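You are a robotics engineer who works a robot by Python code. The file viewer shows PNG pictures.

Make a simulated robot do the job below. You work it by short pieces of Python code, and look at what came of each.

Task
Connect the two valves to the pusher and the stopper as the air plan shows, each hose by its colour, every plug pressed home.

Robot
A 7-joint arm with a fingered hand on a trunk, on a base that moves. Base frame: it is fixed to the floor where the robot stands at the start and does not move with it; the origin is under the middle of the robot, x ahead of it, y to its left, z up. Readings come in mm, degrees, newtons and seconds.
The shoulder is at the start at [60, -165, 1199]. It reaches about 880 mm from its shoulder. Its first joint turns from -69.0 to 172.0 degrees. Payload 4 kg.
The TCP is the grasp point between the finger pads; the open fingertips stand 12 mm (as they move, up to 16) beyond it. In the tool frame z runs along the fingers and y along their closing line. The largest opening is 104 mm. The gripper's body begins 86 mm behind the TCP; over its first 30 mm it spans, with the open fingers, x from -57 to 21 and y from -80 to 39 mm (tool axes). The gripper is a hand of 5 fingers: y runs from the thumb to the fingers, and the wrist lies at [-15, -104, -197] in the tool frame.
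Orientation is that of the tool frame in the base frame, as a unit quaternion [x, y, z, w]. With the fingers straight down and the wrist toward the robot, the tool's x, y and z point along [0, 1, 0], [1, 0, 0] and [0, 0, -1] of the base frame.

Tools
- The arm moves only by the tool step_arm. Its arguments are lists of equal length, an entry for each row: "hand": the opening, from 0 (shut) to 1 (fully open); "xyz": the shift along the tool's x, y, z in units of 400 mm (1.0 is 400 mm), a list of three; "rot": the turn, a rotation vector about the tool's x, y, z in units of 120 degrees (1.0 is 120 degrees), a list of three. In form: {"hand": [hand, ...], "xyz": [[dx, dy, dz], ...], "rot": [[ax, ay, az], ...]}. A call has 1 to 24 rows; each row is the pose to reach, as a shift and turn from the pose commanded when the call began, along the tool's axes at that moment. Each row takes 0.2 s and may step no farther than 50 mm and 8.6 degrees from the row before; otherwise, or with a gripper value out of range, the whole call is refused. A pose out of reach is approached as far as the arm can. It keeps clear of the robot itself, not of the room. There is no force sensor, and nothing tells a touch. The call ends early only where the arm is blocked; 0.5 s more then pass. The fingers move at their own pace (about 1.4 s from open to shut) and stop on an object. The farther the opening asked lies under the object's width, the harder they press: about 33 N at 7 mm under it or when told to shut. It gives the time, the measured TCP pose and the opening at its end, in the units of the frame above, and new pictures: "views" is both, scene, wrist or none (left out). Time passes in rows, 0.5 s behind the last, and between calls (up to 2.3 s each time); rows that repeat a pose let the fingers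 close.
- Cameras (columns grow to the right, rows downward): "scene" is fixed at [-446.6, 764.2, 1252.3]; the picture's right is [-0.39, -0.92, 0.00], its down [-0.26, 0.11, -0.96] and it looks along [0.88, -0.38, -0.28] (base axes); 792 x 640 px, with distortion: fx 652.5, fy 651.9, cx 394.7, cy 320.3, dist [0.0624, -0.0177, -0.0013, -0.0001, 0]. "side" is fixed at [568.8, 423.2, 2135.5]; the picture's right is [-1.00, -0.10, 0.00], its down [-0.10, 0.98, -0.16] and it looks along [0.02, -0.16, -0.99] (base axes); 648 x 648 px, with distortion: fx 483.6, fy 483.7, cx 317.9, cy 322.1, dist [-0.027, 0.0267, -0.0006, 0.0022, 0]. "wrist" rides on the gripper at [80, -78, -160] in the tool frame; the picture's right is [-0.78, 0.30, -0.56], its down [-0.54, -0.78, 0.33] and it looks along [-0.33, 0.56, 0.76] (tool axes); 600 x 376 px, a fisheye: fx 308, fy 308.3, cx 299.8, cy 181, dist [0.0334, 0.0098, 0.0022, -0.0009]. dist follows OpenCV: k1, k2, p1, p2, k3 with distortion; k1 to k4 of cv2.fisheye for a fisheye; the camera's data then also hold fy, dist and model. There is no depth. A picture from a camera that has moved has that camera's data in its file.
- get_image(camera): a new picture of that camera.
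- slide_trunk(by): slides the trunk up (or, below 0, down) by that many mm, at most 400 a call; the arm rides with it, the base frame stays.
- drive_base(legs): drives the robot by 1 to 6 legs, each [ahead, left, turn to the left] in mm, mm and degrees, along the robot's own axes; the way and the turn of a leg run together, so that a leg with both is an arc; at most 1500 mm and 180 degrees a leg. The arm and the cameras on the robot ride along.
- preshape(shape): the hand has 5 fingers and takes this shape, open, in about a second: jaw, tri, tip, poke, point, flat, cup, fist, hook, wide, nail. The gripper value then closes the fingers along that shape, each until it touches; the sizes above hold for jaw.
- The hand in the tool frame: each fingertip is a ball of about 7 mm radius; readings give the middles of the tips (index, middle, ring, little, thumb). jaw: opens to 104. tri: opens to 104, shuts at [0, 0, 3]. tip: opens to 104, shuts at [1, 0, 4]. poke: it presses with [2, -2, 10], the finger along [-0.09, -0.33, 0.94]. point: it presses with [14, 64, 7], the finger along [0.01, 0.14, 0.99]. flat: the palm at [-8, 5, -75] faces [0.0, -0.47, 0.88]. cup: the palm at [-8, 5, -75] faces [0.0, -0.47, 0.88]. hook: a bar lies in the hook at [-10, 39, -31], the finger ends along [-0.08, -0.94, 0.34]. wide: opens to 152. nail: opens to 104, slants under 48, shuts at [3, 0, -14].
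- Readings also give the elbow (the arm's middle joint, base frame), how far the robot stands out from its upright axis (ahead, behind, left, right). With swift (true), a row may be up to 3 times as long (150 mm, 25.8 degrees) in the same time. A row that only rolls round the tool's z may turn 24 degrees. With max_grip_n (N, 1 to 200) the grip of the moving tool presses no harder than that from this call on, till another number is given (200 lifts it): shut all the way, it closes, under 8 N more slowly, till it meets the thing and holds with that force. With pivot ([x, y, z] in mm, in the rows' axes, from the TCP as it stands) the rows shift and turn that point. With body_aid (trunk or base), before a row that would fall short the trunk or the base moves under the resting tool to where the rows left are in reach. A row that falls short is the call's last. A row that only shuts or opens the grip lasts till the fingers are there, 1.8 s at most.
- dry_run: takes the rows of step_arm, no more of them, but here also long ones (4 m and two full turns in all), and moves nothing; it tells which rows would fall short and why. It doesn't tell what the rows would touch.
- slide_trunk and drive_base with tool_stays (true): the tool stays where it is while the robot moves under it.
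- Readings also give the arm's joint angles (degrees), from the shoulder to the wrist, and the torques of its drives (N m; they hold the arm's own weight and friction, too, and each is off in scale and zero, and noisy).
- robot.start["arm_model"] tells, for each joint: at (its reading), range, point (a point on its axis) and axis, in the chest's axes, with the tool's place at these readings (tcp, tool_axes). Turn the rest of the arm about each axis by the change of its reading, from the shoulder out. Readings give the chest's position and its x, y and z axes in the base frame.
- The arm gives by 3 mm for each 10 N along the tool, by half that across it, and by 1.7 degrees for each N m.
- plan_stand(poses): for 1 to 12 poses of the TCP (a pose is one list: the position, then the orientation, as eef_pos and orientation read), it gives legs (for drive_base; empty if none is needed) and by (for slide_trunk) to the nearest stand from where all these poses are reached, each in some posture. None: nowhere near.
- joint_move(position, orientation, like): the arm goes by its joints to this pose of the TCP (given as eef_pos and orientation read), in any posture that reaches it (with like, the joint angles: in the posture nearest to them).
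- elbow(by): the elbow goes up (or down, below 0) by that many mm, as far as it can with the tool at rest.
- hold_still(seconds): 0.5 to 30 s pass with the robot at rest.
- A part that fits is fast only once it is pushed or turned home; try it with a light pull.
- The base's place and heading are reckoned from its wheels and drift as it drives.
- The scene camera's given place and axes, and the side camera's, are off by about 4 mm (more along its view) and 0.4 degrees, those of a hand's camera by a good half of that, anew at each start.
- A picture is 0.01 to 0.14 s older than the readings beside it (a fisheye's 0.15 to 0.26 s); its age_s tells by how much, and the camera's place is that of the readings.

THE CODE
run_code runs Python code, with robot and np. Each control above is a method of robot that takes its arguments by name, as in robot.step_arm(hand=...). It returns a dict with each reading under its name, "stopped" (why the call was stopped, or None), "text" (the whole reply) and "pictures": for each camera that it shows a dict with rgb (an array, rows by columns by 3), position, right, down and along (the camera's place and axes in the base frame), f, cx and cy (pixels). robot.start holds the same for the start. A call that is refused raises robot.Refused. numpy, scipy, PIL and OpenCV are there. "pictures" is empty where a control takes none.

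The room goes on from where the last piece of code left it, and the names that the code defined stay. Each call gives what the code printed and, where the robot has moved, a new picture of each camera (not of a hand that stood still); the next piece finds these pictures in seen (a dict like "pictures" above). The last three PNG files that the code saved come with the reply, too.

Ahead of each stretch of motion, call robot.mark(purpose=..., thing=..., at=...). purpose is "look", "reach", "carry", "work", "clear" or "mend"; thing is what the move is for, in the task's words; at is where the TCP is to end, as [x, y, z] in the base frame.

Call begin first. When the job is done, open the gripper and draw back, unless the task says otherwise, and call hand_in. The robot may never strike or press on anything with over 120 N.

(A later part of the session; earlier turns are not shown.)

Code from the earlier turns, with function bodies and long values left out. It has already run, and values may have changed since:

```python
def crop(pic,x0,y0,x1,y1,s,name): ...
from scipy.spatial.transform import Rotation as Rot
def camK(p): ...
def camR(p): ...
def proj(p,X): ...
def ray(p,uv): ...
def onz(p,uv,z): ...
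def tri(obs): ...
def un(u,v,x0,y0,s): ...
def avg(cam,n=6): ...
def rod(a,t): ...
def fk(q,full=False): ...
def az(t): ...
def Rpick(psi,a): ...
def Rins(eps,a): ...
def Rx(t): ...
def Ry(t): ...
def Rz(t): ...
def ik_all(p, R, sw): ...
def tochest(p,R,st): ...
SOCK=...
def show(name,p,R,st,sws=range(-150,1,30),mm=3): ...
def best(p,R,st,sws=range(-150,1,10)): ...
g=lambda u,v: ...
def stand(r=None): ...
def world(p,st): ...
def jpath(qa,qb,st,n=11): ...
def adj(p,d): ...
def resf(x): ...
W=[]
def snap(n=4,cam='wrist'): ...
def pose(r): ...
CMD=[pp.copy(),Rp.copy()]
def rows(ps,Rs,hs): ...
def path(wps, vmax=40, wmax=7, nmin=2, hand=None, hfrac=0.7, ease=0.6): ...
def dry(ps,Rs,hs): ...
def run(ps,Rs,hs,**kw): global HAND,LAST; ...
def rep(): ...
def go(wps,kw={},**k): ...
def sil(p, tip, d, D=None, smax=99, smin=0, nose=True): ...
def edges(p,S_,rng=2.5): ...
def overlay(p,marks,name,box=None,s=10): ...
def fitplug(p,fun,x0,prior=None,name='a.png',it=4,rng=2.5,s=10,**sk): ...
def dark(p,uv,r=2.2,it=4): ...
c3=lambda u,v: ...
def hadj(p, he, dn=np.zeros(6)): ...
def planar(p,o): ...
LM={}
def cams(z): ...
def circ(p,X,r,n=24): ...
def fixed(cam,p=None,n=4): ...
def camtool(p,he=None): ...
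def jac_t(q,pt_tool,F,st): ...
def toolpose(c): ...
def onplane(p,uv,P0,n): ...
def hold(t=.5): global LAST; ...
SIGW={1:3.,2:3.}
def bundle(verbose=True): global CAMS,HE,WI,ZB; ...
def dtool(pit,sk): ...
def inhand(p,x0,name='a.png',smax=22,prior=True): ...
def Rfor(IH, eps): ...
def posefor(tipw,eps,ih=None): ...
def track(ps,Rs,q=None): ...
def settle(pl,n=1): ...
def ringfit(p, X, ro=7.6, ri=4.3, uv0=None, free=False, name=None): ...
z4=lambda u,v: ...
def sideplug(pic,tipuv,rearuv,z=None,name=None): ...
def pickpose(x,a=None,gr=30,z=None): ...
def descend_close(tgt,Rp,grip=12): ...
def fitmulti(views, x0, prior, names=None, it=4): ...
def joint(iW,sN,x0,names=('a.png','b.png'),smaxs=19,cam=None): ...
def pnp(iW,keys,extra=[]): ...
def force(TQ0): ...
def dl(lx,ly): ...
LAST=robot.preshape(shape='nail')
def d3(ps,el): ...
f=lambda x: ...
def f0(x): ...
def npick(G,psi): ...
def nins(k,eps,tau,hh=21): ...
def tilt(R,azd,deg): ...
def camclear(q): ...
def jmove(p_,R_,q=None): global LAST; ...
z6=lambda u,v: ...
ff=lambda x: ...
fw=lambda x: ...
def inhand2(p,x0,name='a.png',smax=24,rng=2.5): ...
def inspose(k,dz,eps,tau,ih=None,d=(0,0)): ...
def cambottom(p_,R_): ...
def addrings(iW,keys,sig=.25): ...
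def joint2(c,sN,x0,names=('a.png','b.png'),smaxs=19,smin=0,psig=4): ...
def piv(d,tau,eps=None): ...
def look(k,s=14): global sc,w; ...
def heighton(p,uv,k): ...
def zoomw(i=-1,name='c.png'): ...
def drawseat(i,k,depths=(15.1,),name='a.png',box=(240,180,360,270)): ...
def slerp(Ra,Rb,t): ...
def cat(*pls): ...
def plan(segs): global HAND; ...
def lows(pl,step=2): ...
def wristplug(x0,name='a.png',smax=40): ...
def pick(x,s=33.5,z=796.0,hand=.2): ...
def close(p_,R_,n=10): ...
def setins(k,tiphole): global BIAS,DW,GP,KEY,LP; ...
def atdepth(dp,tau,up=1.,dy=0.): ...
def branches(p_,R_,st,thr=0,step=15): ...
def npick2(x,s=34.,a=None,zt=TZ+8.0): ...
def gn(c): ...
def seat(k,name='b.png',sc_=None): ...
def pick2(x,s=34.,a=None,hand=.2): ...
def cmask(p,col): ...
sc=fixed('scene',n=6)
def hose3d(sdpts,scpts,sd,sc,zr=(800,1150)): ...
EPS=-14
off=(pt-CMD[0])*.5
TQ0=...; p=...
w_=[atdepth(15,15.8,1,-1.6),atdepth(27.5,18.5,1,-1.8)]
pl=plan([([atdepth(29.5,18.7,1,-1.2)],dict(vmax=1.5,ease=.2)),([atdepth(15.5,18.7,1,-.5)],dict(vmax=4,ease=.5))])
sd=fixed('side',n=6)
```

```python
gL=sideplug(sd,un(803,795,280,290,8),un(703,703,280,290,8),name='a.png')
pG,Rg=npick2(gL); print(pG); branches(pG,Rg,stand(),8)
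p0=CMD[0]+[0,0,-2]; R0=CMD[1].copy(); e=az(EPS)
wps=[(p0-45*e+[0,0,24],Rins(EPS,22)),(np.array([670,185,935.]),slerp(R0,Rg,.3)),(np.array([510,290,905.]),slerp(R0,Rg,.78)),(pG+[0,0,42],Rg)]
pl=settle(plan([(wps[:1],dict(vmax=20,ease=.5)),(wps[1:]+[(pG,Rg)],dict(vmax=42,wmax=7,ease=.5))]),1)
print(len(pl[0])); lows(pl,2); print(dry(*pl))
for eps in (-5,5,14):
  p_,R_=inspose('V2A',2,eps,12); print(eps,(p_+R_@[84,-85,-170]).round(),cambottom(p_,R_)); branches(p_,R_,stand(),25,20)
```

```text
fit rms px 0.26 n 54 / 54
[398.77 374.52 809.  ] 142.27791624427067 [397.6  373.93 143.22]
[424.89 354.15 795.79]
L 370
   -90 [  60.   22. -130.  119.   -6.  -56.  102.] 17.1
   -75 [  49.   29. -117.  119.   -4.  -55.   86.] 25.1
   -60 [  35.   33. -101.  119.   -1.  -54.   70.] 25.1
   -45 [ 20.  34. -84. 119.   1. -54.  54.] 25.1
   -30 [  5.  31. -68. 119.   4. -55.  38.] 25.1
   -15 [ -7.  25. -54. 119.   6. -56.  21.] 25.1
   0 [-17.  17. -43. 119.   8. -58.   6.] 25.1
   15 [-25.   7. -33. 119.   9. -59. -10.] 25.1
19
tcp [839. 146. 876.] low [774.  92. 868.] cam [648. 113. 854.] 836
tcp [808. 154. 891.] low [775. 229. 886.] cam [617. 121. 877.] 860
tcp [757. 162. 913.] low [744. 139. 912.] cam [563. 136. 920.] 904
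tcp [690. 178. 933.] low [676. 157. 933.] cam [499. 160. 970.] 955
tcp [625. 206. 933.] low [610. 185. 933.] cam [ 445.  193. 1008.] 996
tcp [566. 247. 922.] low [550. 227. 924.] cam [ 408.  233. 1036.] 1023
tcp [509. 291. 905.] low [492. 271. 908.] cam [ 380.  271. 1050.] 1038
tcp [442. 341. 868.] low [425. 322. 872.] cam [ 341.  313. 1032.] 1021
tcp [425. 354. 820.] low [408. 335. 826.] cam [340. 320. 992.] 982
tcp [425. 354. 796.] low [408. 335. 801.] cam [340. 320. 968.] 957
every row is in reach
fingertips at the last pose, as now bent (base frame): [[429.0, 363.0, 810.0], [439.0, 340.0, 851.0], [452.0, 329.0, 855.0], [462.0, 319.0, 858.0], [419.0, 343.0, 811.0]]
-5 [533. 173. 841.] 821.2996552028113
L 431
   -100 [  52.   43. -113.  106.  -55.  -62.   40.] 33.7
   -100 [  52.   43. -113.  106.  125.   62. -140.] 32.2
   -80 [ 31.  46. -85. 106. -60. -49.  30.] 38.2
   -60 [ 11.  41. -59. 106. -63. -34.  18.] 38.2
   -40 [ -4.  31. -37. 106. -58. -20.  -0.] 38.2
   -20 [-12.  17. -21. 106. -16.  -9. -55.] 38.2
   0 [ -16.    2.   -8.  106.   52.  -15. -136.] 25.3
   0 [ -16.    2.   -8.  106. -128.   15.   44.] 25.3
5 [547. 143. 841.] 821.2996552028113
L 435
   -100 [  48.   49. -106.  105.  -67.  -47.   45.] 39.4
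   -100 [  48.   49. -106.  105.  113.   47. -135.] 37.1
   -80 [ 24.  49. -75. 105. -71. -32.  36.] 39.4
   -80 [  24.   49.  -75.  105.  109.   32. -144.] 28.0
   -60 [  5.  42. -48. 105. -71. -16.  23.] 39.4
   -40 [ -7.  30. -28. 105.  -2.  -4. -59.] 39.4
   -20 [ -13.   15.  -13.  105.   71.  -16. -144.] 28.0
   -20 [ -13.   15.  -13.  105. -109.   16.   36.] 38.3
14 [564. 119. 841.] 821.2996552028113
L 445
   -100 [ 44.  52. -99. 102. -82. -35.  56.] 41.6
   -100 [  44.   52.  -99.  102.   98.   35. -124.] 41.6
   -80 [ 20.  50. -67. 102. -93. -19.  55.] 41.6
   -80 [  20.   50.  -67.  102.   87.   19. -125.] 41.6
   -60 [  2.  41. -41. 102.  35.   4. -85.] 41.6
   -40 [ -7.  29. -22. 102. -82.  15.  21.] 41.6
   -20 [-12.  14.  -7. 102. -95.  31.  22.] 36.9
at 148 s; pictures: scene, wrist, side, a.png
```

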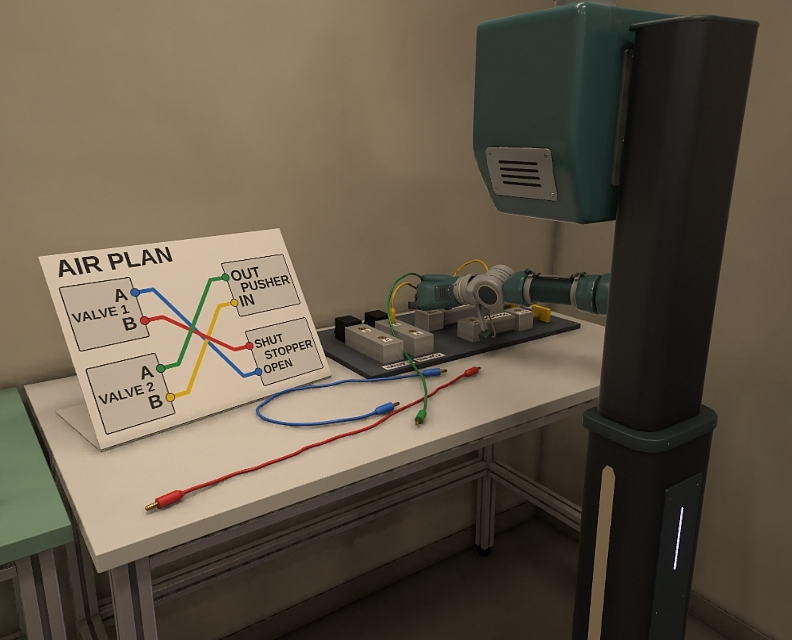

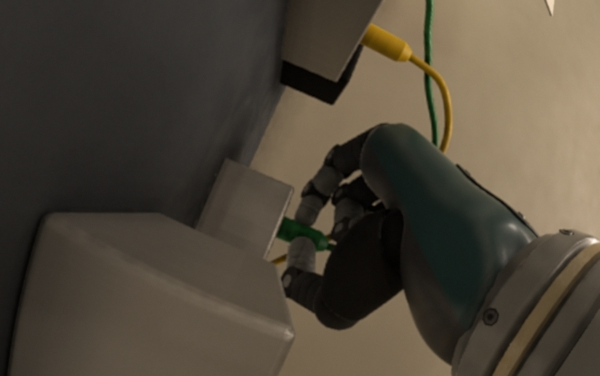

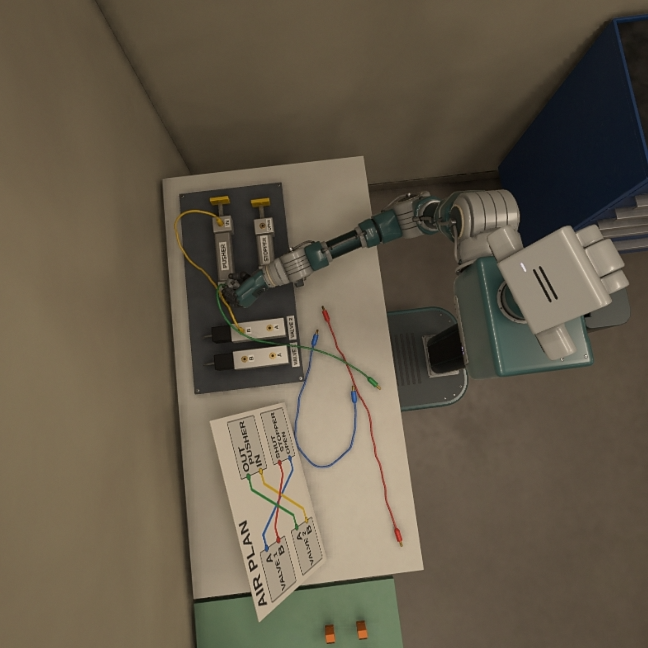

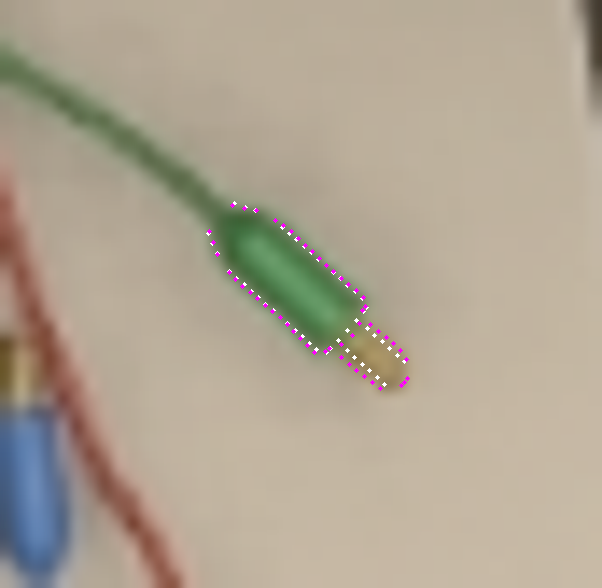

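```python
robot.mark(purpose='clear',thing='green plug in pusher OUT',at=wps[0][0].round().tolist())
run(*plan([([(p0,R0)],dict(nmin=2,hand=.22,hfrac=.5)),(wps[:1],dict(vmax=20,ease=.5))]))
robot.mark(purpose='reach',thing='second plug of the green hose',at=pG.round().tolist())
run(*settle(path(wps[1:],vmax=42,wmax=7,ease=.5),1))
seat('OUT'); w=snap(); x=wristplug(gL)
```

```text
eef [810.1 152.6 891.8] err [ 1.7  -1.05  0.51] [0.01 0.01 0.01] w 24.0 tips [3.2, 18.2, -14.0] [1.7, -20.5, -14.8] 
 q [-2.1, 24.2, -14.9, 101.1, 9.0, -20.0, -62.1] tq [7.52, 3.71, 4.02, 7.46, -0.11, 0.99, 0.08] chest z 1298.3
eef [427.  354.1 839.3] err [ 2.11 -0.05  1.51] [ 0.17 -0.17  0.11] w 24.0 tips [3.2, 18.2, -14.0] [1.7, -20.5, -14.8] 
 q [-19.7, 12.7, -38.7, 126.0, 7.6, -65.8, 1.0] tq [1.18, -1.52, 0.15, 7.26, 0.3, 0.76, -0.06] chest z 1297.5
fit rms px 0.21 n 45 / 45
[397.6  373.93 143.22] -> [398.4  372.29 142.38]
at 154 s; pictures: scene, wrist, side, b.png, a.png
```

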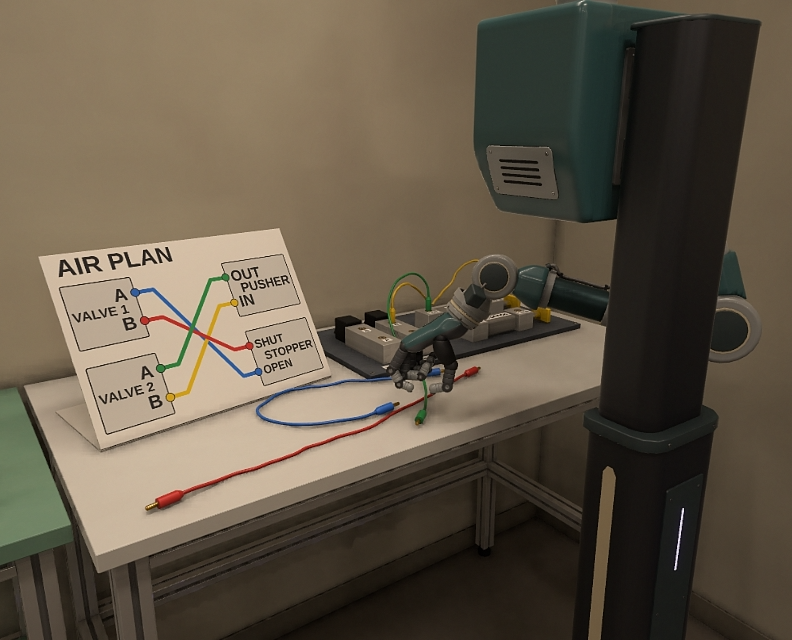

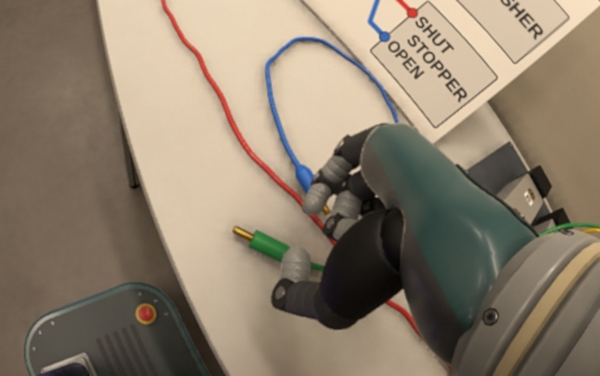

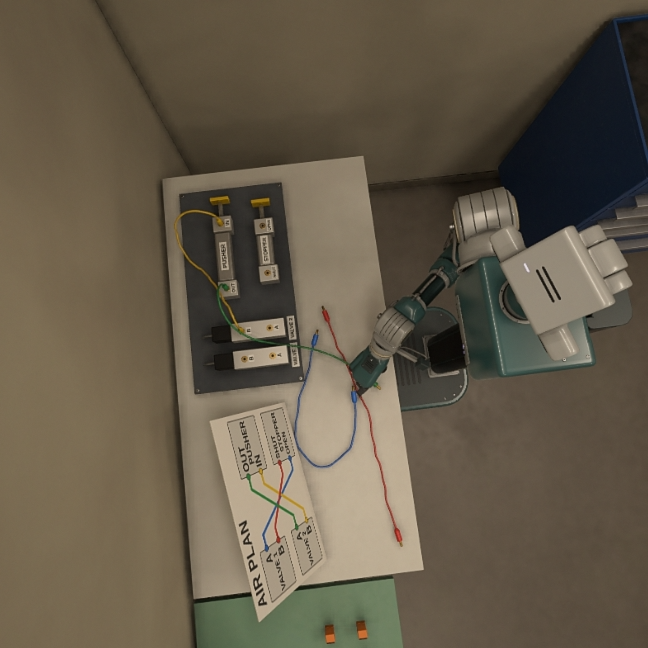

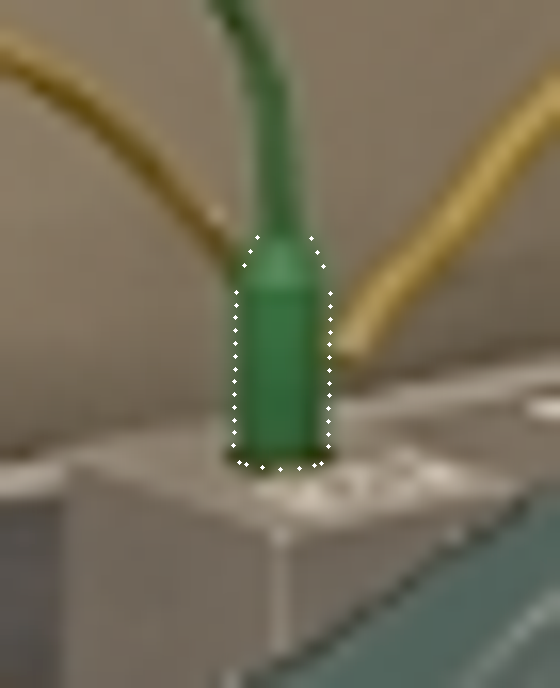

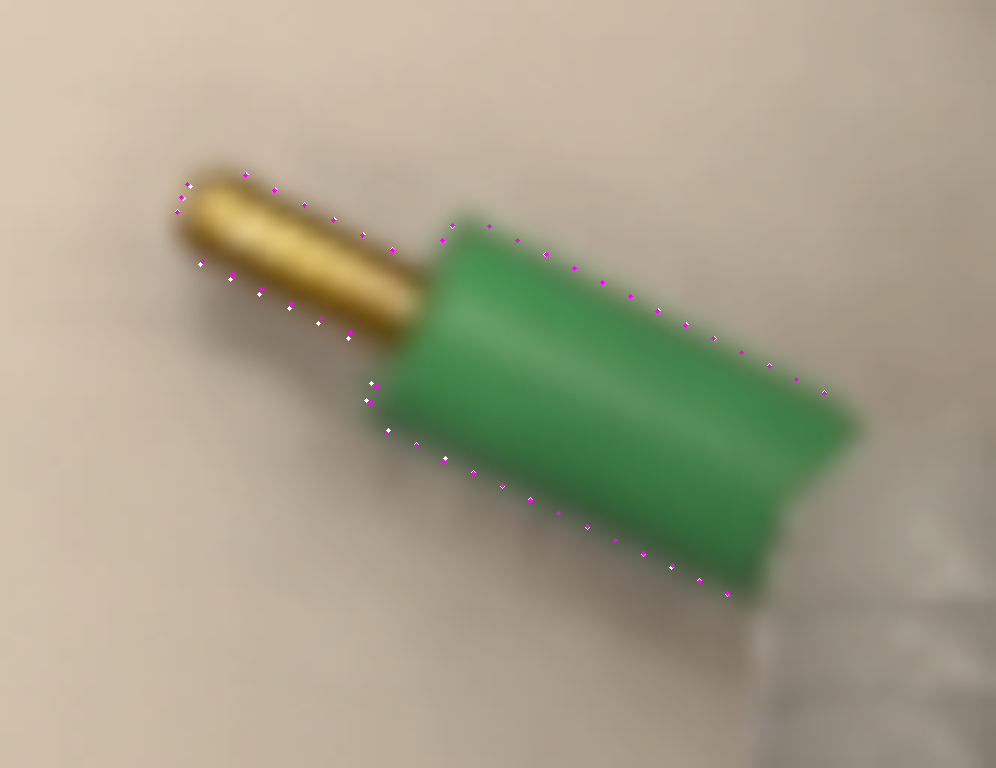

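```python
x2=x-[.8,0,0]
pk,Rk=pick2(x2,s=33.5); w=snap(); crop(w,220,160,380,300,5,'b.png')
close(pk,Rk); w=snap(); IH=inhand2(W[-1],[34,-1.3,-6,11,0],name='a.png',smax=26)
EPS=2; e=az(EPS)
ph,Rh=inspose('V2A',36,EPS,24)
R0=CMD[1].copy(); p0=CMD[0].copy()
wps=[(p0+[2,-1,30],R0),(np.array([520,310,930.]),Rins(-35,72)),(np.array([700,200,1060.]),Rins(-28,68)),(np.array([770,170,1050.]),Rins(-20,58)),(np.array([745,225,965.]),Rins(-5,35)),(ph,Rh)]
pl=settle(plan([(wps[:1],dict(vmax=11,ease=.2)),(wps[1:],dict(vmax=42,wmax=7,ease=.4))]),1)
print(len(pl[0])); lows(pl,3); print(dry(*pl))
```

```text
eef [426.2 352.4 796. ] err [ 1.99 -0.01  0.21] [ 0.18 -0.28  0.22] w 20.6 tips [1.5, 18.1, -13.9] [3.0, -17.6, -15.1] 
 q [-20.7, 13.7, -38.4, 119.1, 8.0, -57.4, 0.5] tq [0.02, -1.8, -0.19, 7.59, 0.11, 0.6, 0.01] chest z 1297.5
eef [425.9 352.7 795.9] err [1.69 0.29 0.71] [ 0.18 -0.28  0.22] w 8.6 tips [2.7, 9.8, -14.3] [3.2, -12.8, -16.5] 
 q [-20.7, 13.6, -38.4, 119.0, 7.9, -57.4, 0.5] tq [0.56, -1.62, -0.32, 6.57, 0.19, 0.51, -0.05] chest z 1297.5
fit rms px 0.24 n 31 / 31
in hand [ 35.88  -5.22 -13.39  -7.56  -8.99] at the tips [ 2.8   0.06 -9.  ]
26
tcp [426. 352. 816.] low [409. 333. 821.] cam [340. 319. 988.] 977
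tcp [449. 343. 855.] low [432. 325. 860.] cam [ 345.  323. 1019.] 1007
tcp [499. 320. 910.] low [482. 302. 915.] cam [ 363.  322. 1050.] 1038
tcp [570. 281. 980.] low [552. 262. 984.] cam [ 420.  285. 1105.] 1093
tcp [ 658.  223. 1050.] low [ 642.  203. 1054.] cam [ 505.  220. 1171.] 1159
tcp [ 768.  171. 1052.] low [ 755.  149. 1054.] cam [ 600.  151. 1148.] 1136
tcp [ 756.  200. 1003.] low [ 745.  177. 1004.] cam [ 573.  155. 1055.] 1041
tcp [742. 234. 947.] low [735. 209. 946.] cam [560. 163. 959.] 943
tcp [738. 246. 916.] low [689. 177. 912.] cam [562. 162. 908.] 892
every row is in reach
fingertips at the last pose, as now bent (base frame): [[724.0, 256.0, 919.0], [689.0, 241.0, 946.0], [690.0, 239.0, 965.0], [690.0, 238.0, 977.0], [723.0, 233.0, 920.0]]
at 158 s; pictures: scene, wrist, side, b.png, a.png
```

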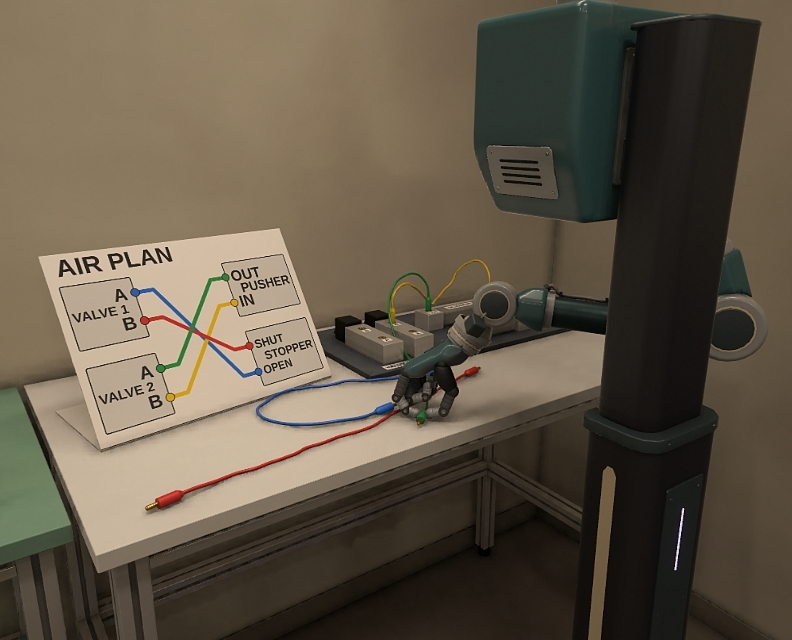

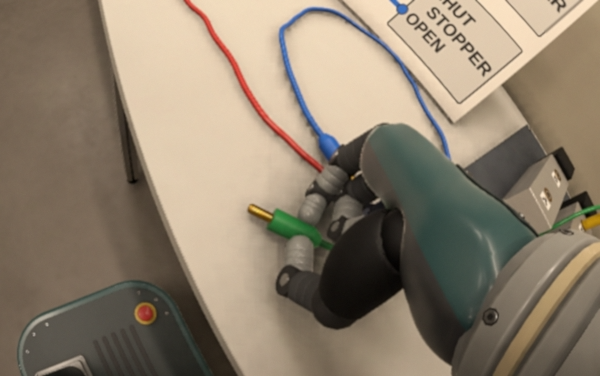

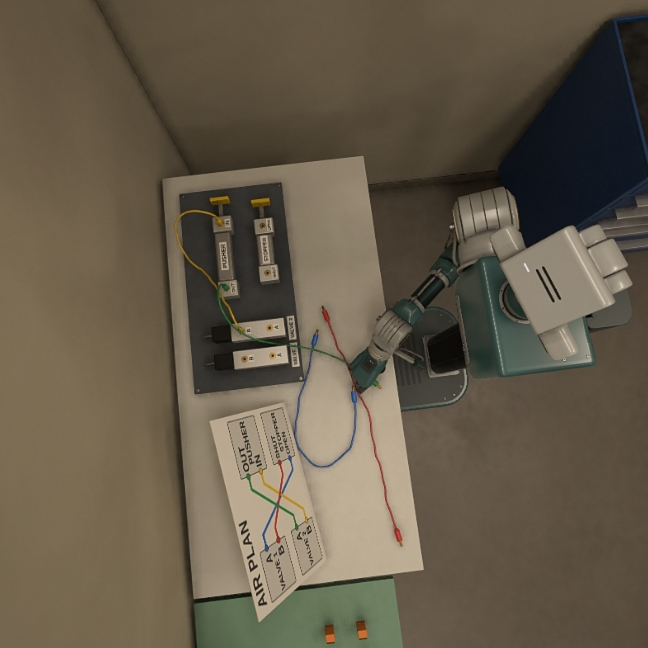

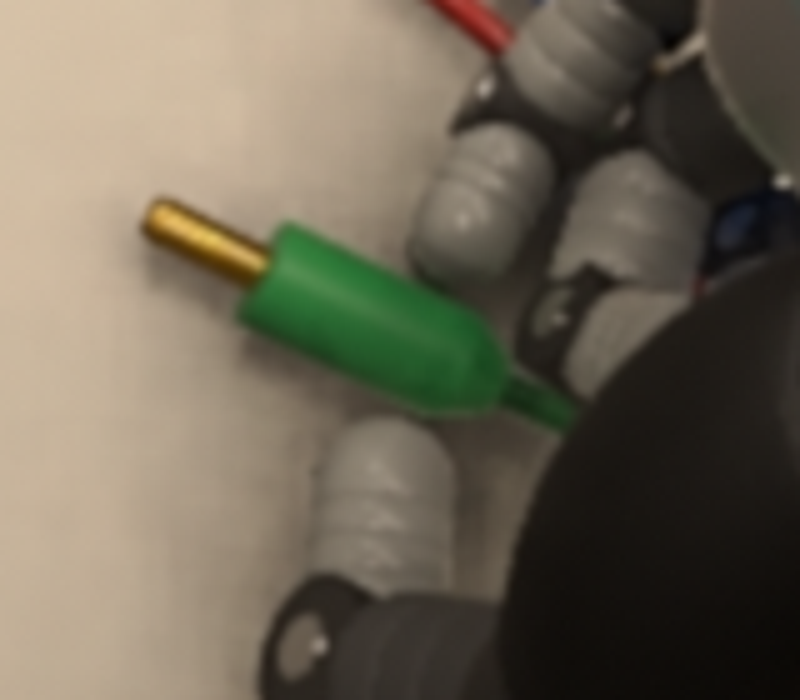

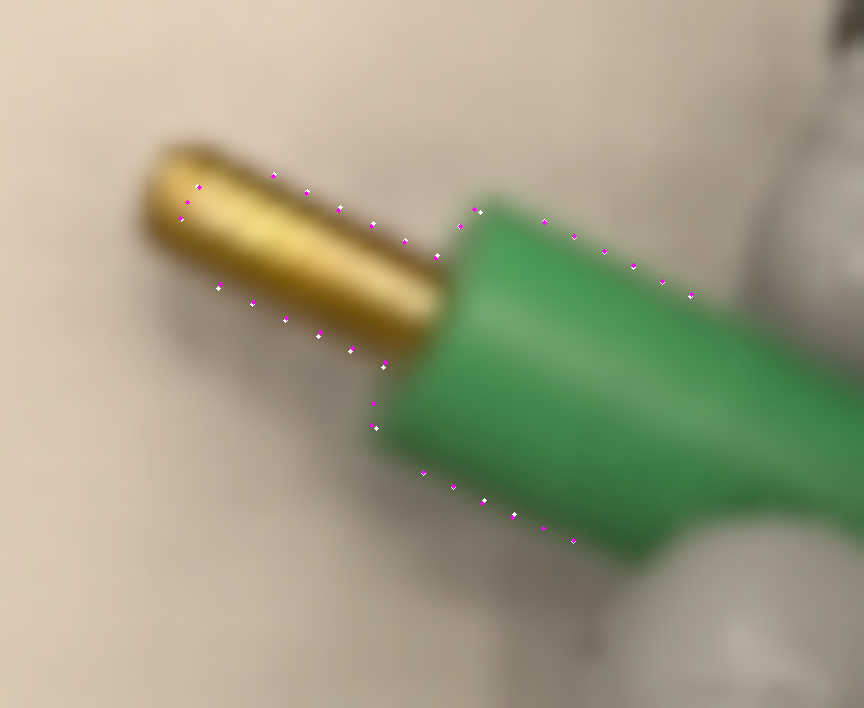

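```python
IH=inhand2(W[-1],[36.3,-1.0,-5,11,0],name='a.png',smax=26)
ph,Rh=inspose('V2A',36,EPS,24)
wps=[(p0+[2,-1,28],R0),(np.array([520,310,930.]),Rins(-35,72)),(np.array([700,200,1060.]),Rins(-28,68)),(np.array([770,170,1050.]),Rins(-20,58)),(np.array([745,225,965.]),Rins(-5,35)),(ph,Rh)]
pl=settle(plan([(wps[:1],dict(vmax=11,ease=.2)),(wps[1:],dict(vmax=44,wmax=7.2,ease=.35))]),1); t=dry(*pl); print(len(pl[0]),t)
if t.startswith('every') and abs(IH[3]-11)<5:
    robot.mark(purpose='carry',thing='green plug to valve 2 A',at=ph.round().tolist())
    run(*pl); w=snap(); crop(w,150,100,400,300,5,'c.png')
```

```text
fit rms px 0.14 n 31 / 31
in hand [36.71 -1.88 -6.22 11.42  0.02] at the tips [  2.8   -1.89 -13.07]
26 every row is in reach
fingertips at the last pose, as now bent (base frame): [[718.0, 252.0, 923.0], [683.0, 237.0, 950.0], [684.0, 235.0, 969.0], [684.0, 234.0, 981.0], [717.0, 229.0, 923.0]]
eef [733.1 242.3 918. ] err [ 1.47 -0.58 -1.69] [ 0.21  0.24 -0.22] w 8.0 tips [2.7, 9.8, -14.3] [2.7, -13.3, -15.0] 
 q [-3.4, 29.5, -24.9, 113.6, 18.3, -25.5, -67.7] tq [7.07, 4.26, 4.14, 7.26, 0.04, 0.99, 0.08] chest z 1299.5
at 164 s; pictures: scene, wrist, side, a.png, c.png
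```

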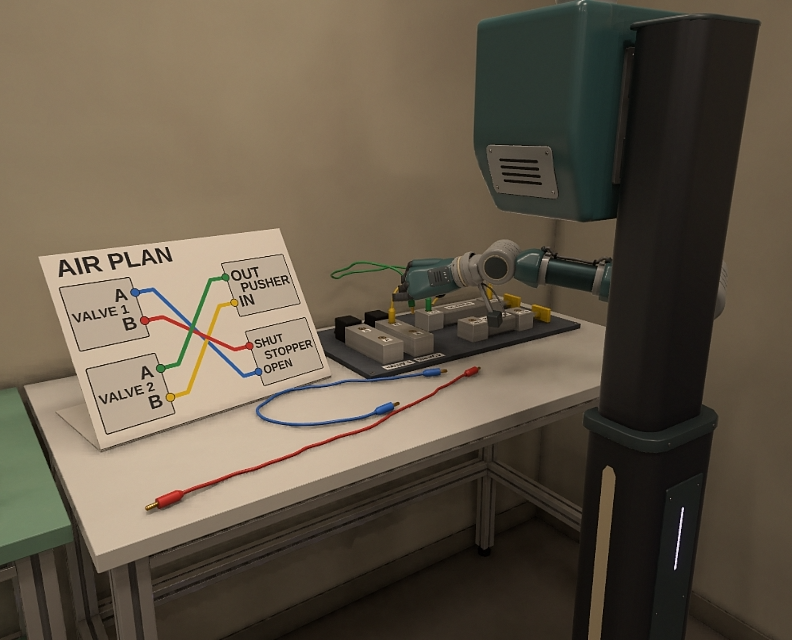

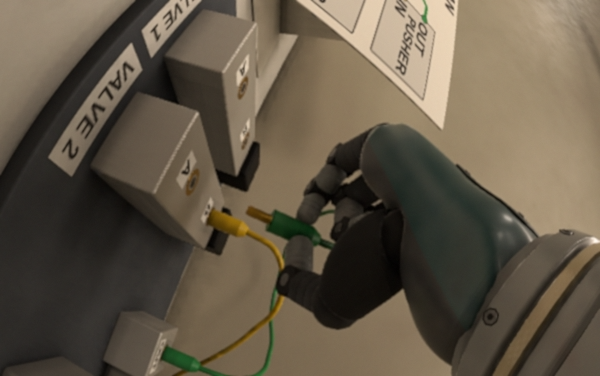

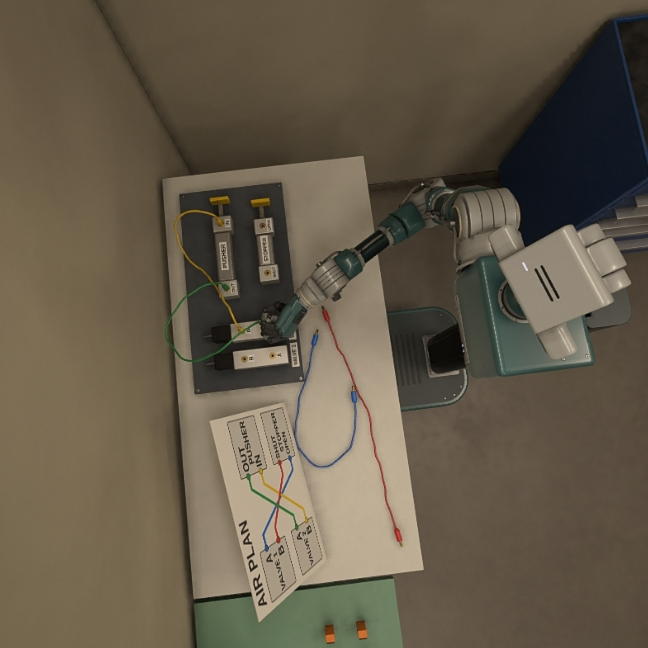

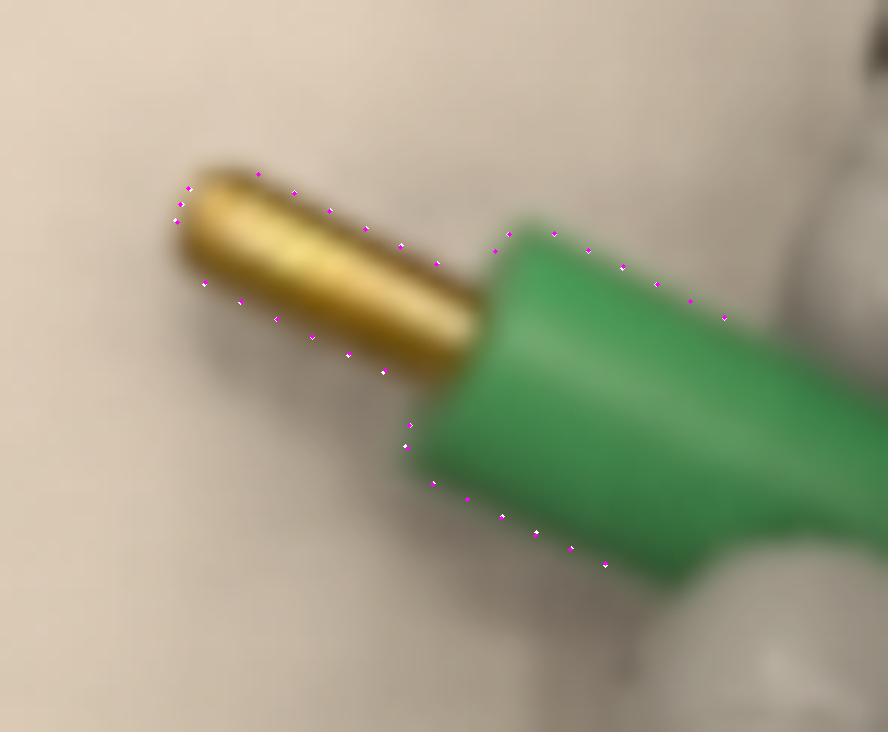

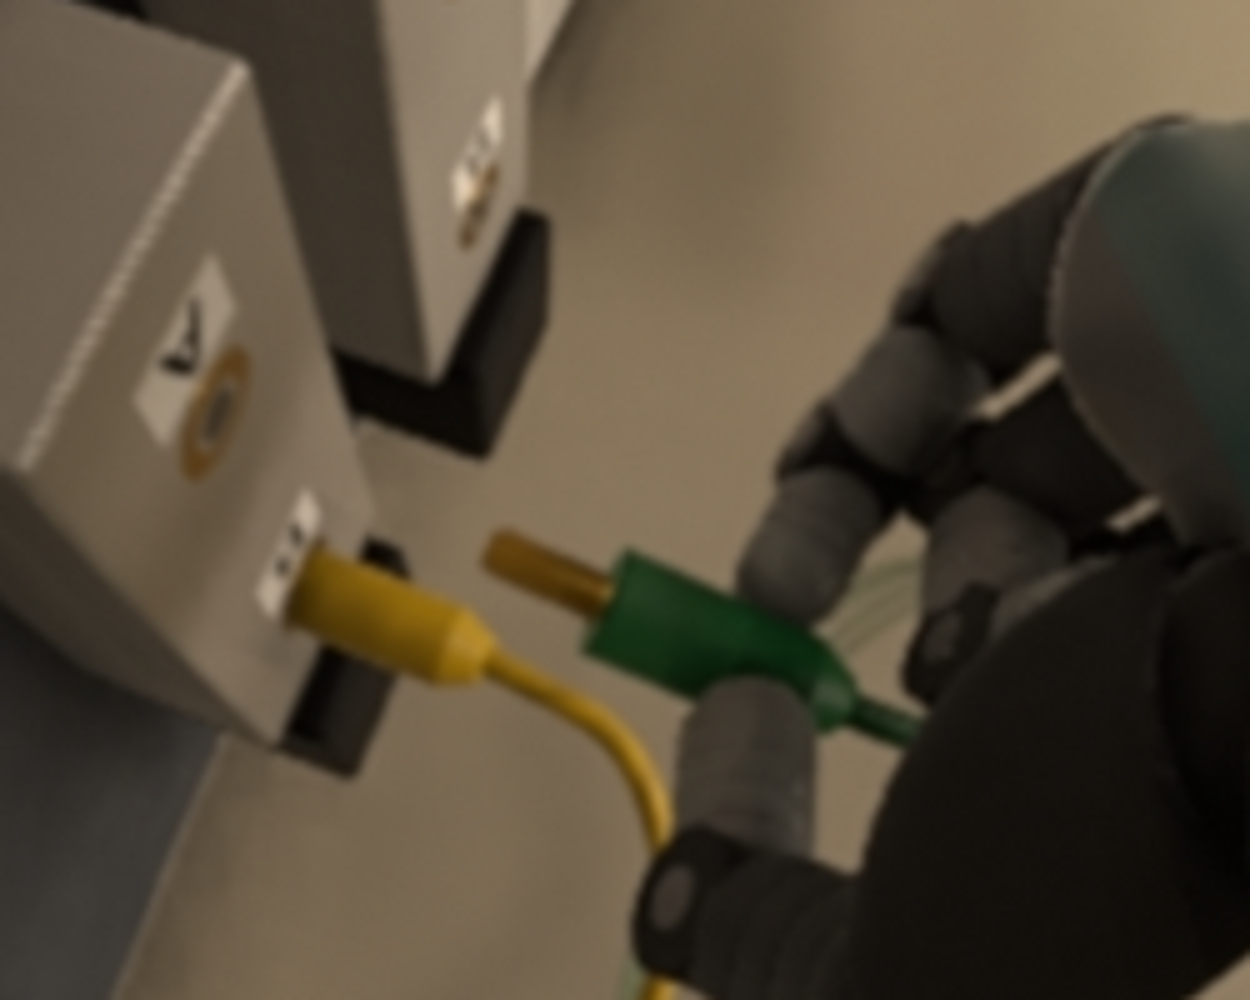

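```python
iW=len(W)-1; SIGW[iW]=1.5
addrings(iW,['V2A','V1A']); o=bundle(False); print({k:LM[k].round(1) for k in SOCK},HE)
sN=fixed('scene',n=8)
IH=inhand2(W[-1],IH,name=None,smax=26)
IH,tip,dw,pt,Rt=joint2(CAMS[iW],sN,IH,smaxs=19)
print('tool-cmd',pt-CMD[0],np.degrees(Rot.from_matrix(Rt@CMD[1].T).as_rotvec()))
```

```text
V2A ring-pred [ 1.4  -1.12]
V1A ring-pred [ 1.12 -1.43]
{'V1A': array([695.4, 313.9, 852.5]), 'V1B': array([768.8, 329.7, 852.6]), 'V2A': array([711.1, 240.3, 852.6]), 'V2B': array([784.8, 256.2, 852.7]), 'OUT': array([839.7, 142.9, 852.7]), 'IN': array([879.1, -39.5, 852.7]), 'SHUT': array([733.2,  89.1, 852.6]), 'OPEN': array([761.9, -44. , 852.6])} [-0.54  0.42 -0.11 -0.07  0.2   0.28]
fit rms px 0.16 n 31 / 31
in hand [35.72 -1.69 -2.57 15.73  0.2 ] at the tips [  2.8   -1.81 -11.84]
in hand [35.96 -2.28 -3.71 13.45 -1.01 -0.02 -0.25] +- [0.18 0.33 0.67 1.96 0.95 0.38 0.27] at tips [  2.8   -1.68 -11.64] 
 tip [714.69 238.91 888.19] lean deg [-10.75  -1.2 ]
tool-cmd [ 1.17 -1.2  -0.25] [ 0.14  0.3  -0.18]
at 165 s; pictures: a.png, b.png
```

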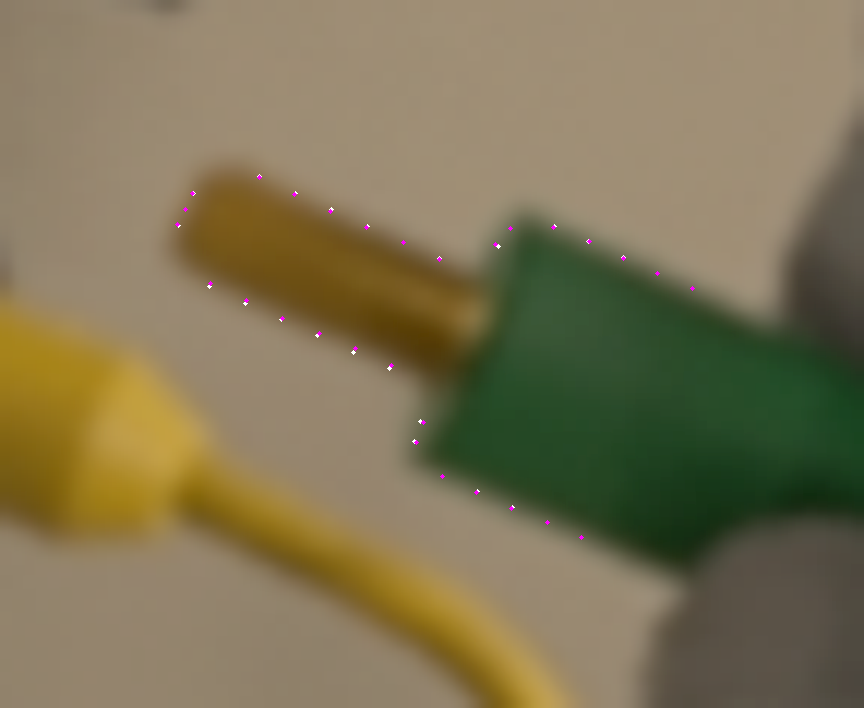

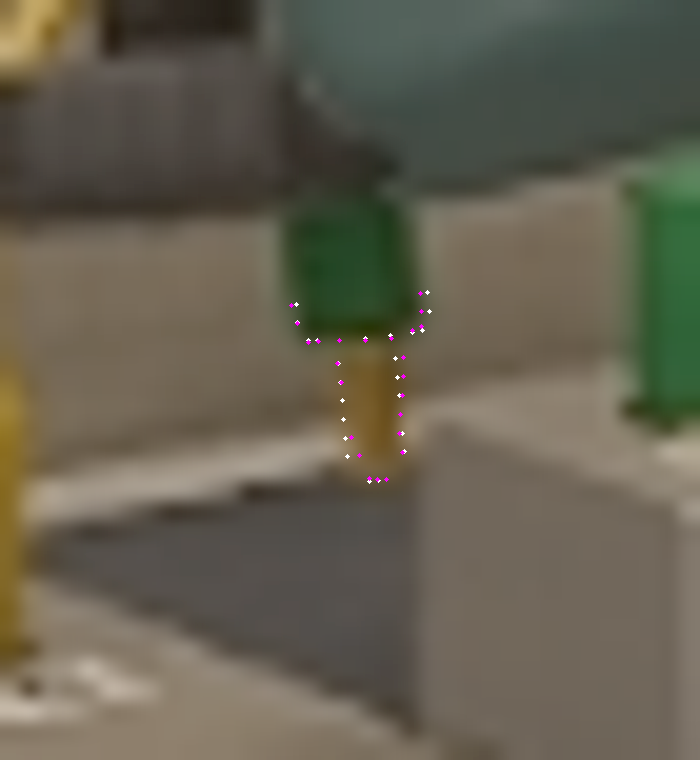

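```python
def entry(k,tau,thing,w0=None):
    global TQ0,p,pt,Rt
    w_=w0 or [inspose(k,15,EPS,tau+3)]; w_=w_+[inspose(k,2.2,EPS,tau)]
    w_=[(a-off,b) for a,b in w_]
    pl=settle(path(w_,vmax=9,wmax=3,ease=.7),2); t=dry(*pl); print(len(pl[0]),t[:40],cambottom(*w_[-1]),(w_[-1][0]+w_[-1][1]@[84,-85,-170]).round())
    if t.startswith('every'):
        robot.mark(purpose='carry',thing=thing,at=w_[-1][0].round().tolist())
        run(*pl); TQ0=np.array(LAST['joint torques']); look(k)
        p=hadj(W[-1],HE); pt,Rt=toolpose(p); print('tip-hole',pt+Rt@IH[:3]-LM[k])
        u=np.ravel(proj(sc,LM[k])); print('ring centre in the crop',(u-(u.astype(int)-30)+.5)*14)
off=(pt-CMD[0])*.5
entry('V2A',13,'green plug to valve 2 A')
```

```text
7 every row is in reach
fingertips at the  826.2988048603492 [541. 152. 846.]
eef [722.4 243.1 890. ] err [ 0.29 -0.52  0.83] [-0.12  0.23 -0.19] w 8.1 tips [4.4, 10.5, -14.0] [2.7, -13.3, -15.0] 
 q [-9.3, 25.1, -24.5, 106.1, 9.3, -7.3, -72.9] tq [5.59, 3.03, 3.16, 7.7, 0.12, 1.0, 0.08] chest z 1299.5
tip-hole [-0.76  0.57  2.02]
ring centre in the crop [431.86 438.  ]
at 166 s; pictures: scene, wrist, side, a.png, c.png
```

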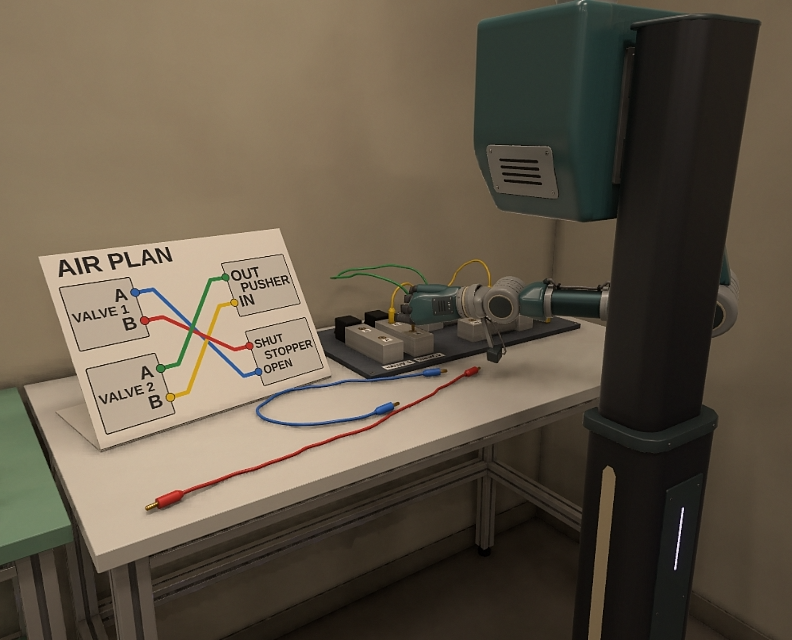

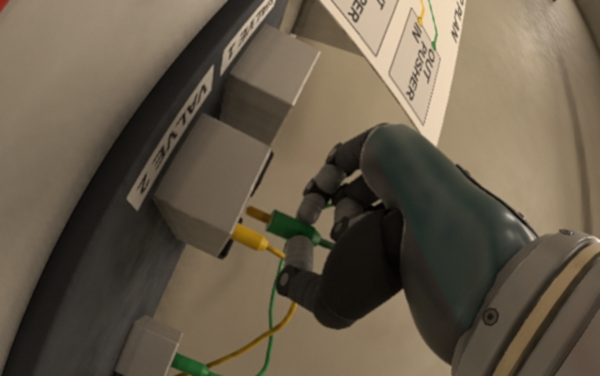

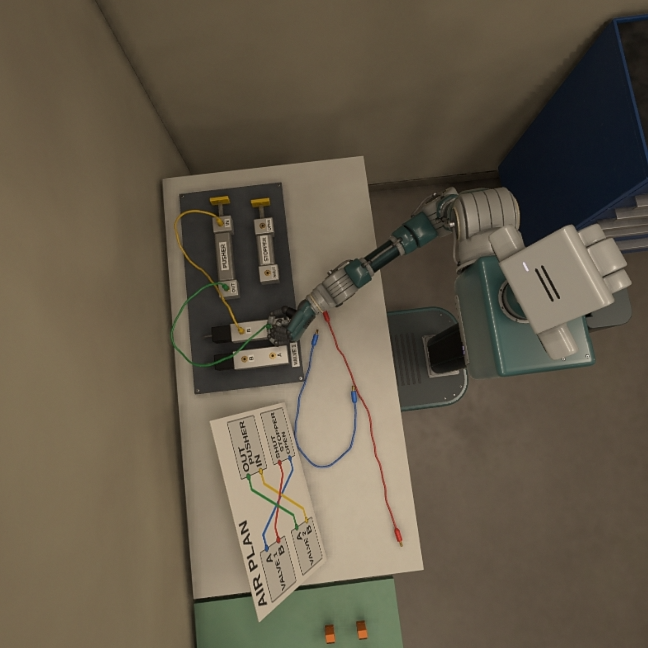

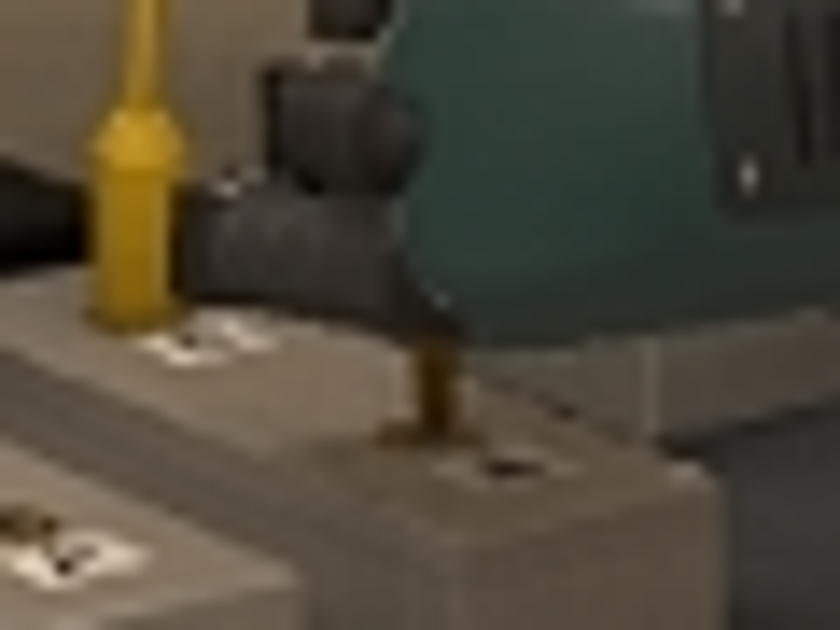

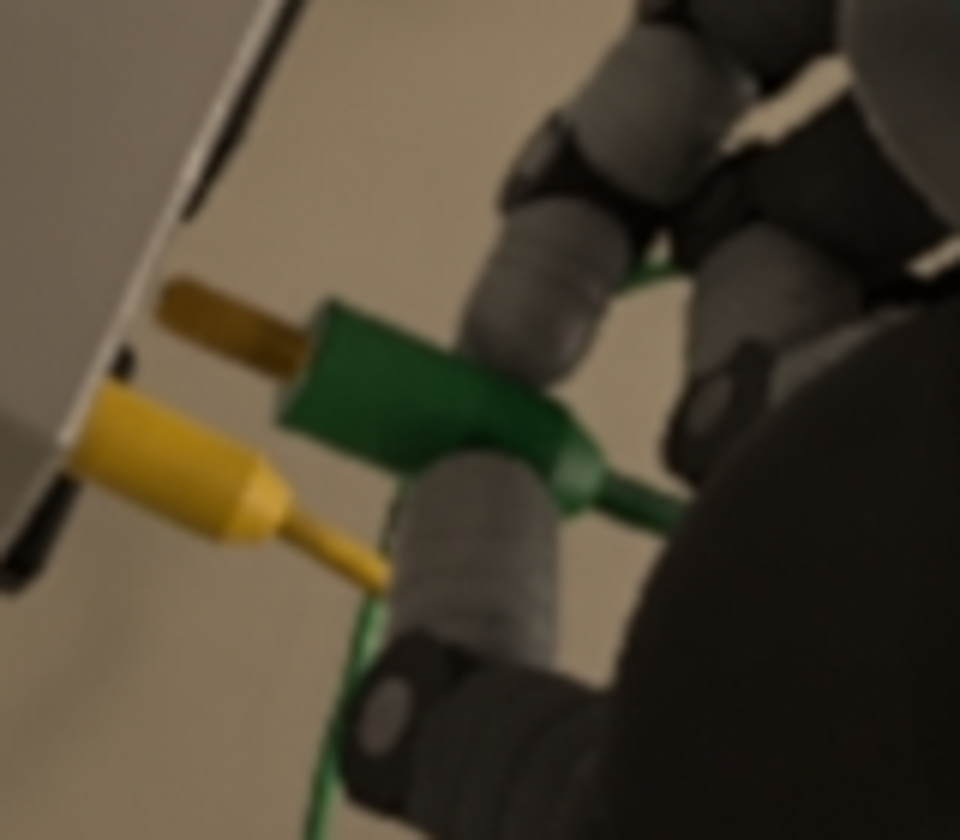

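```python
def enter(k,th,taus,thing):
    setins(k,th)
    w_=[atdepth(0,taus[0],0),atdepth(4.5,taus[1],.3),atdepth(11,taus[2],1,-.7)]
    print([round(cambottom(*a),1) for a in w_])
    robot.mark(purpose='work',thing=thing,at=atdepth(15,taus[2])[0].round().tolist())
    run(*settle(path(w_,vmax=2.4,ease=.2),1),max_grip_n=15)
    print(force(TQ0),cambottom(*CMD)); look(k); drawseat(-1,k,(15.1,9),name='c.png')
def press(k,taus,dp=27.5,dy=-1.6):
    w_=[atdepth(15,taus[0],1,dy),atdepth(dp,taus[1],1,dy-.2)]
    print([round(cambottom(*a),1) for a in w_])
    run(*settle(path(w_,vmax=2.2,ease=.2),1),max_grip_n=19)
    print(force(TQ0),cambottom(*pose(LAST))); look(k); drawseat(-1,k,(15.1,11),name='c.png')
def pull(k,tau,thing,dp=29.5,du=15.5):
    robot.mark(purpose='work',thing=thing,at=atdepth(15,tau)[0].round().tolist())
    pl=plan([([atdepth(dp,tau,1,-1.2)],dict(vmax=1.5,ease=.2)),([atdepth(du,tau,1,-.5)],dict(vmax=4,ease=.5))])
    run(*settle(pl,2),max_grip_n=19)
    print(force(TQ0),cambottom(*pose(LAST))); snap(); drawseat(-1,k,(15.1,11),name='c.png')
enter('V2A',[-.8,0,2.2],(13,13.3,14),'green plug into valve 2 A')
```

```text
L 34.09814879197524 GP [  2.8   -1.68 -11.64] bias [0.21 0.6  0.12] lean [ 0.48 -0.99]
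[np.float64(824.1), np.float64(820.6), np.float64(816.3)]
eef [724.6 242.4 877. ] err [1.37 0.07 1.23] [ 0.06 -0.19 -0.21] w 6.0 tips [5.4, 8.2, -13.5] [3.6, -13.5, -14.4] 
 q [-8.6, 25.3, -25.3, 103.5, 9.6, -5.5, -72.4] tq [4.23, 2.55, 2.59, 6.51, 0.07, 0.94, 0.08] chest z 1299.4
[ 0.97 -0.04  0.96] 816.328989324588
at 169 s; pictures: scene, wrist, side, a.png, c.png
```

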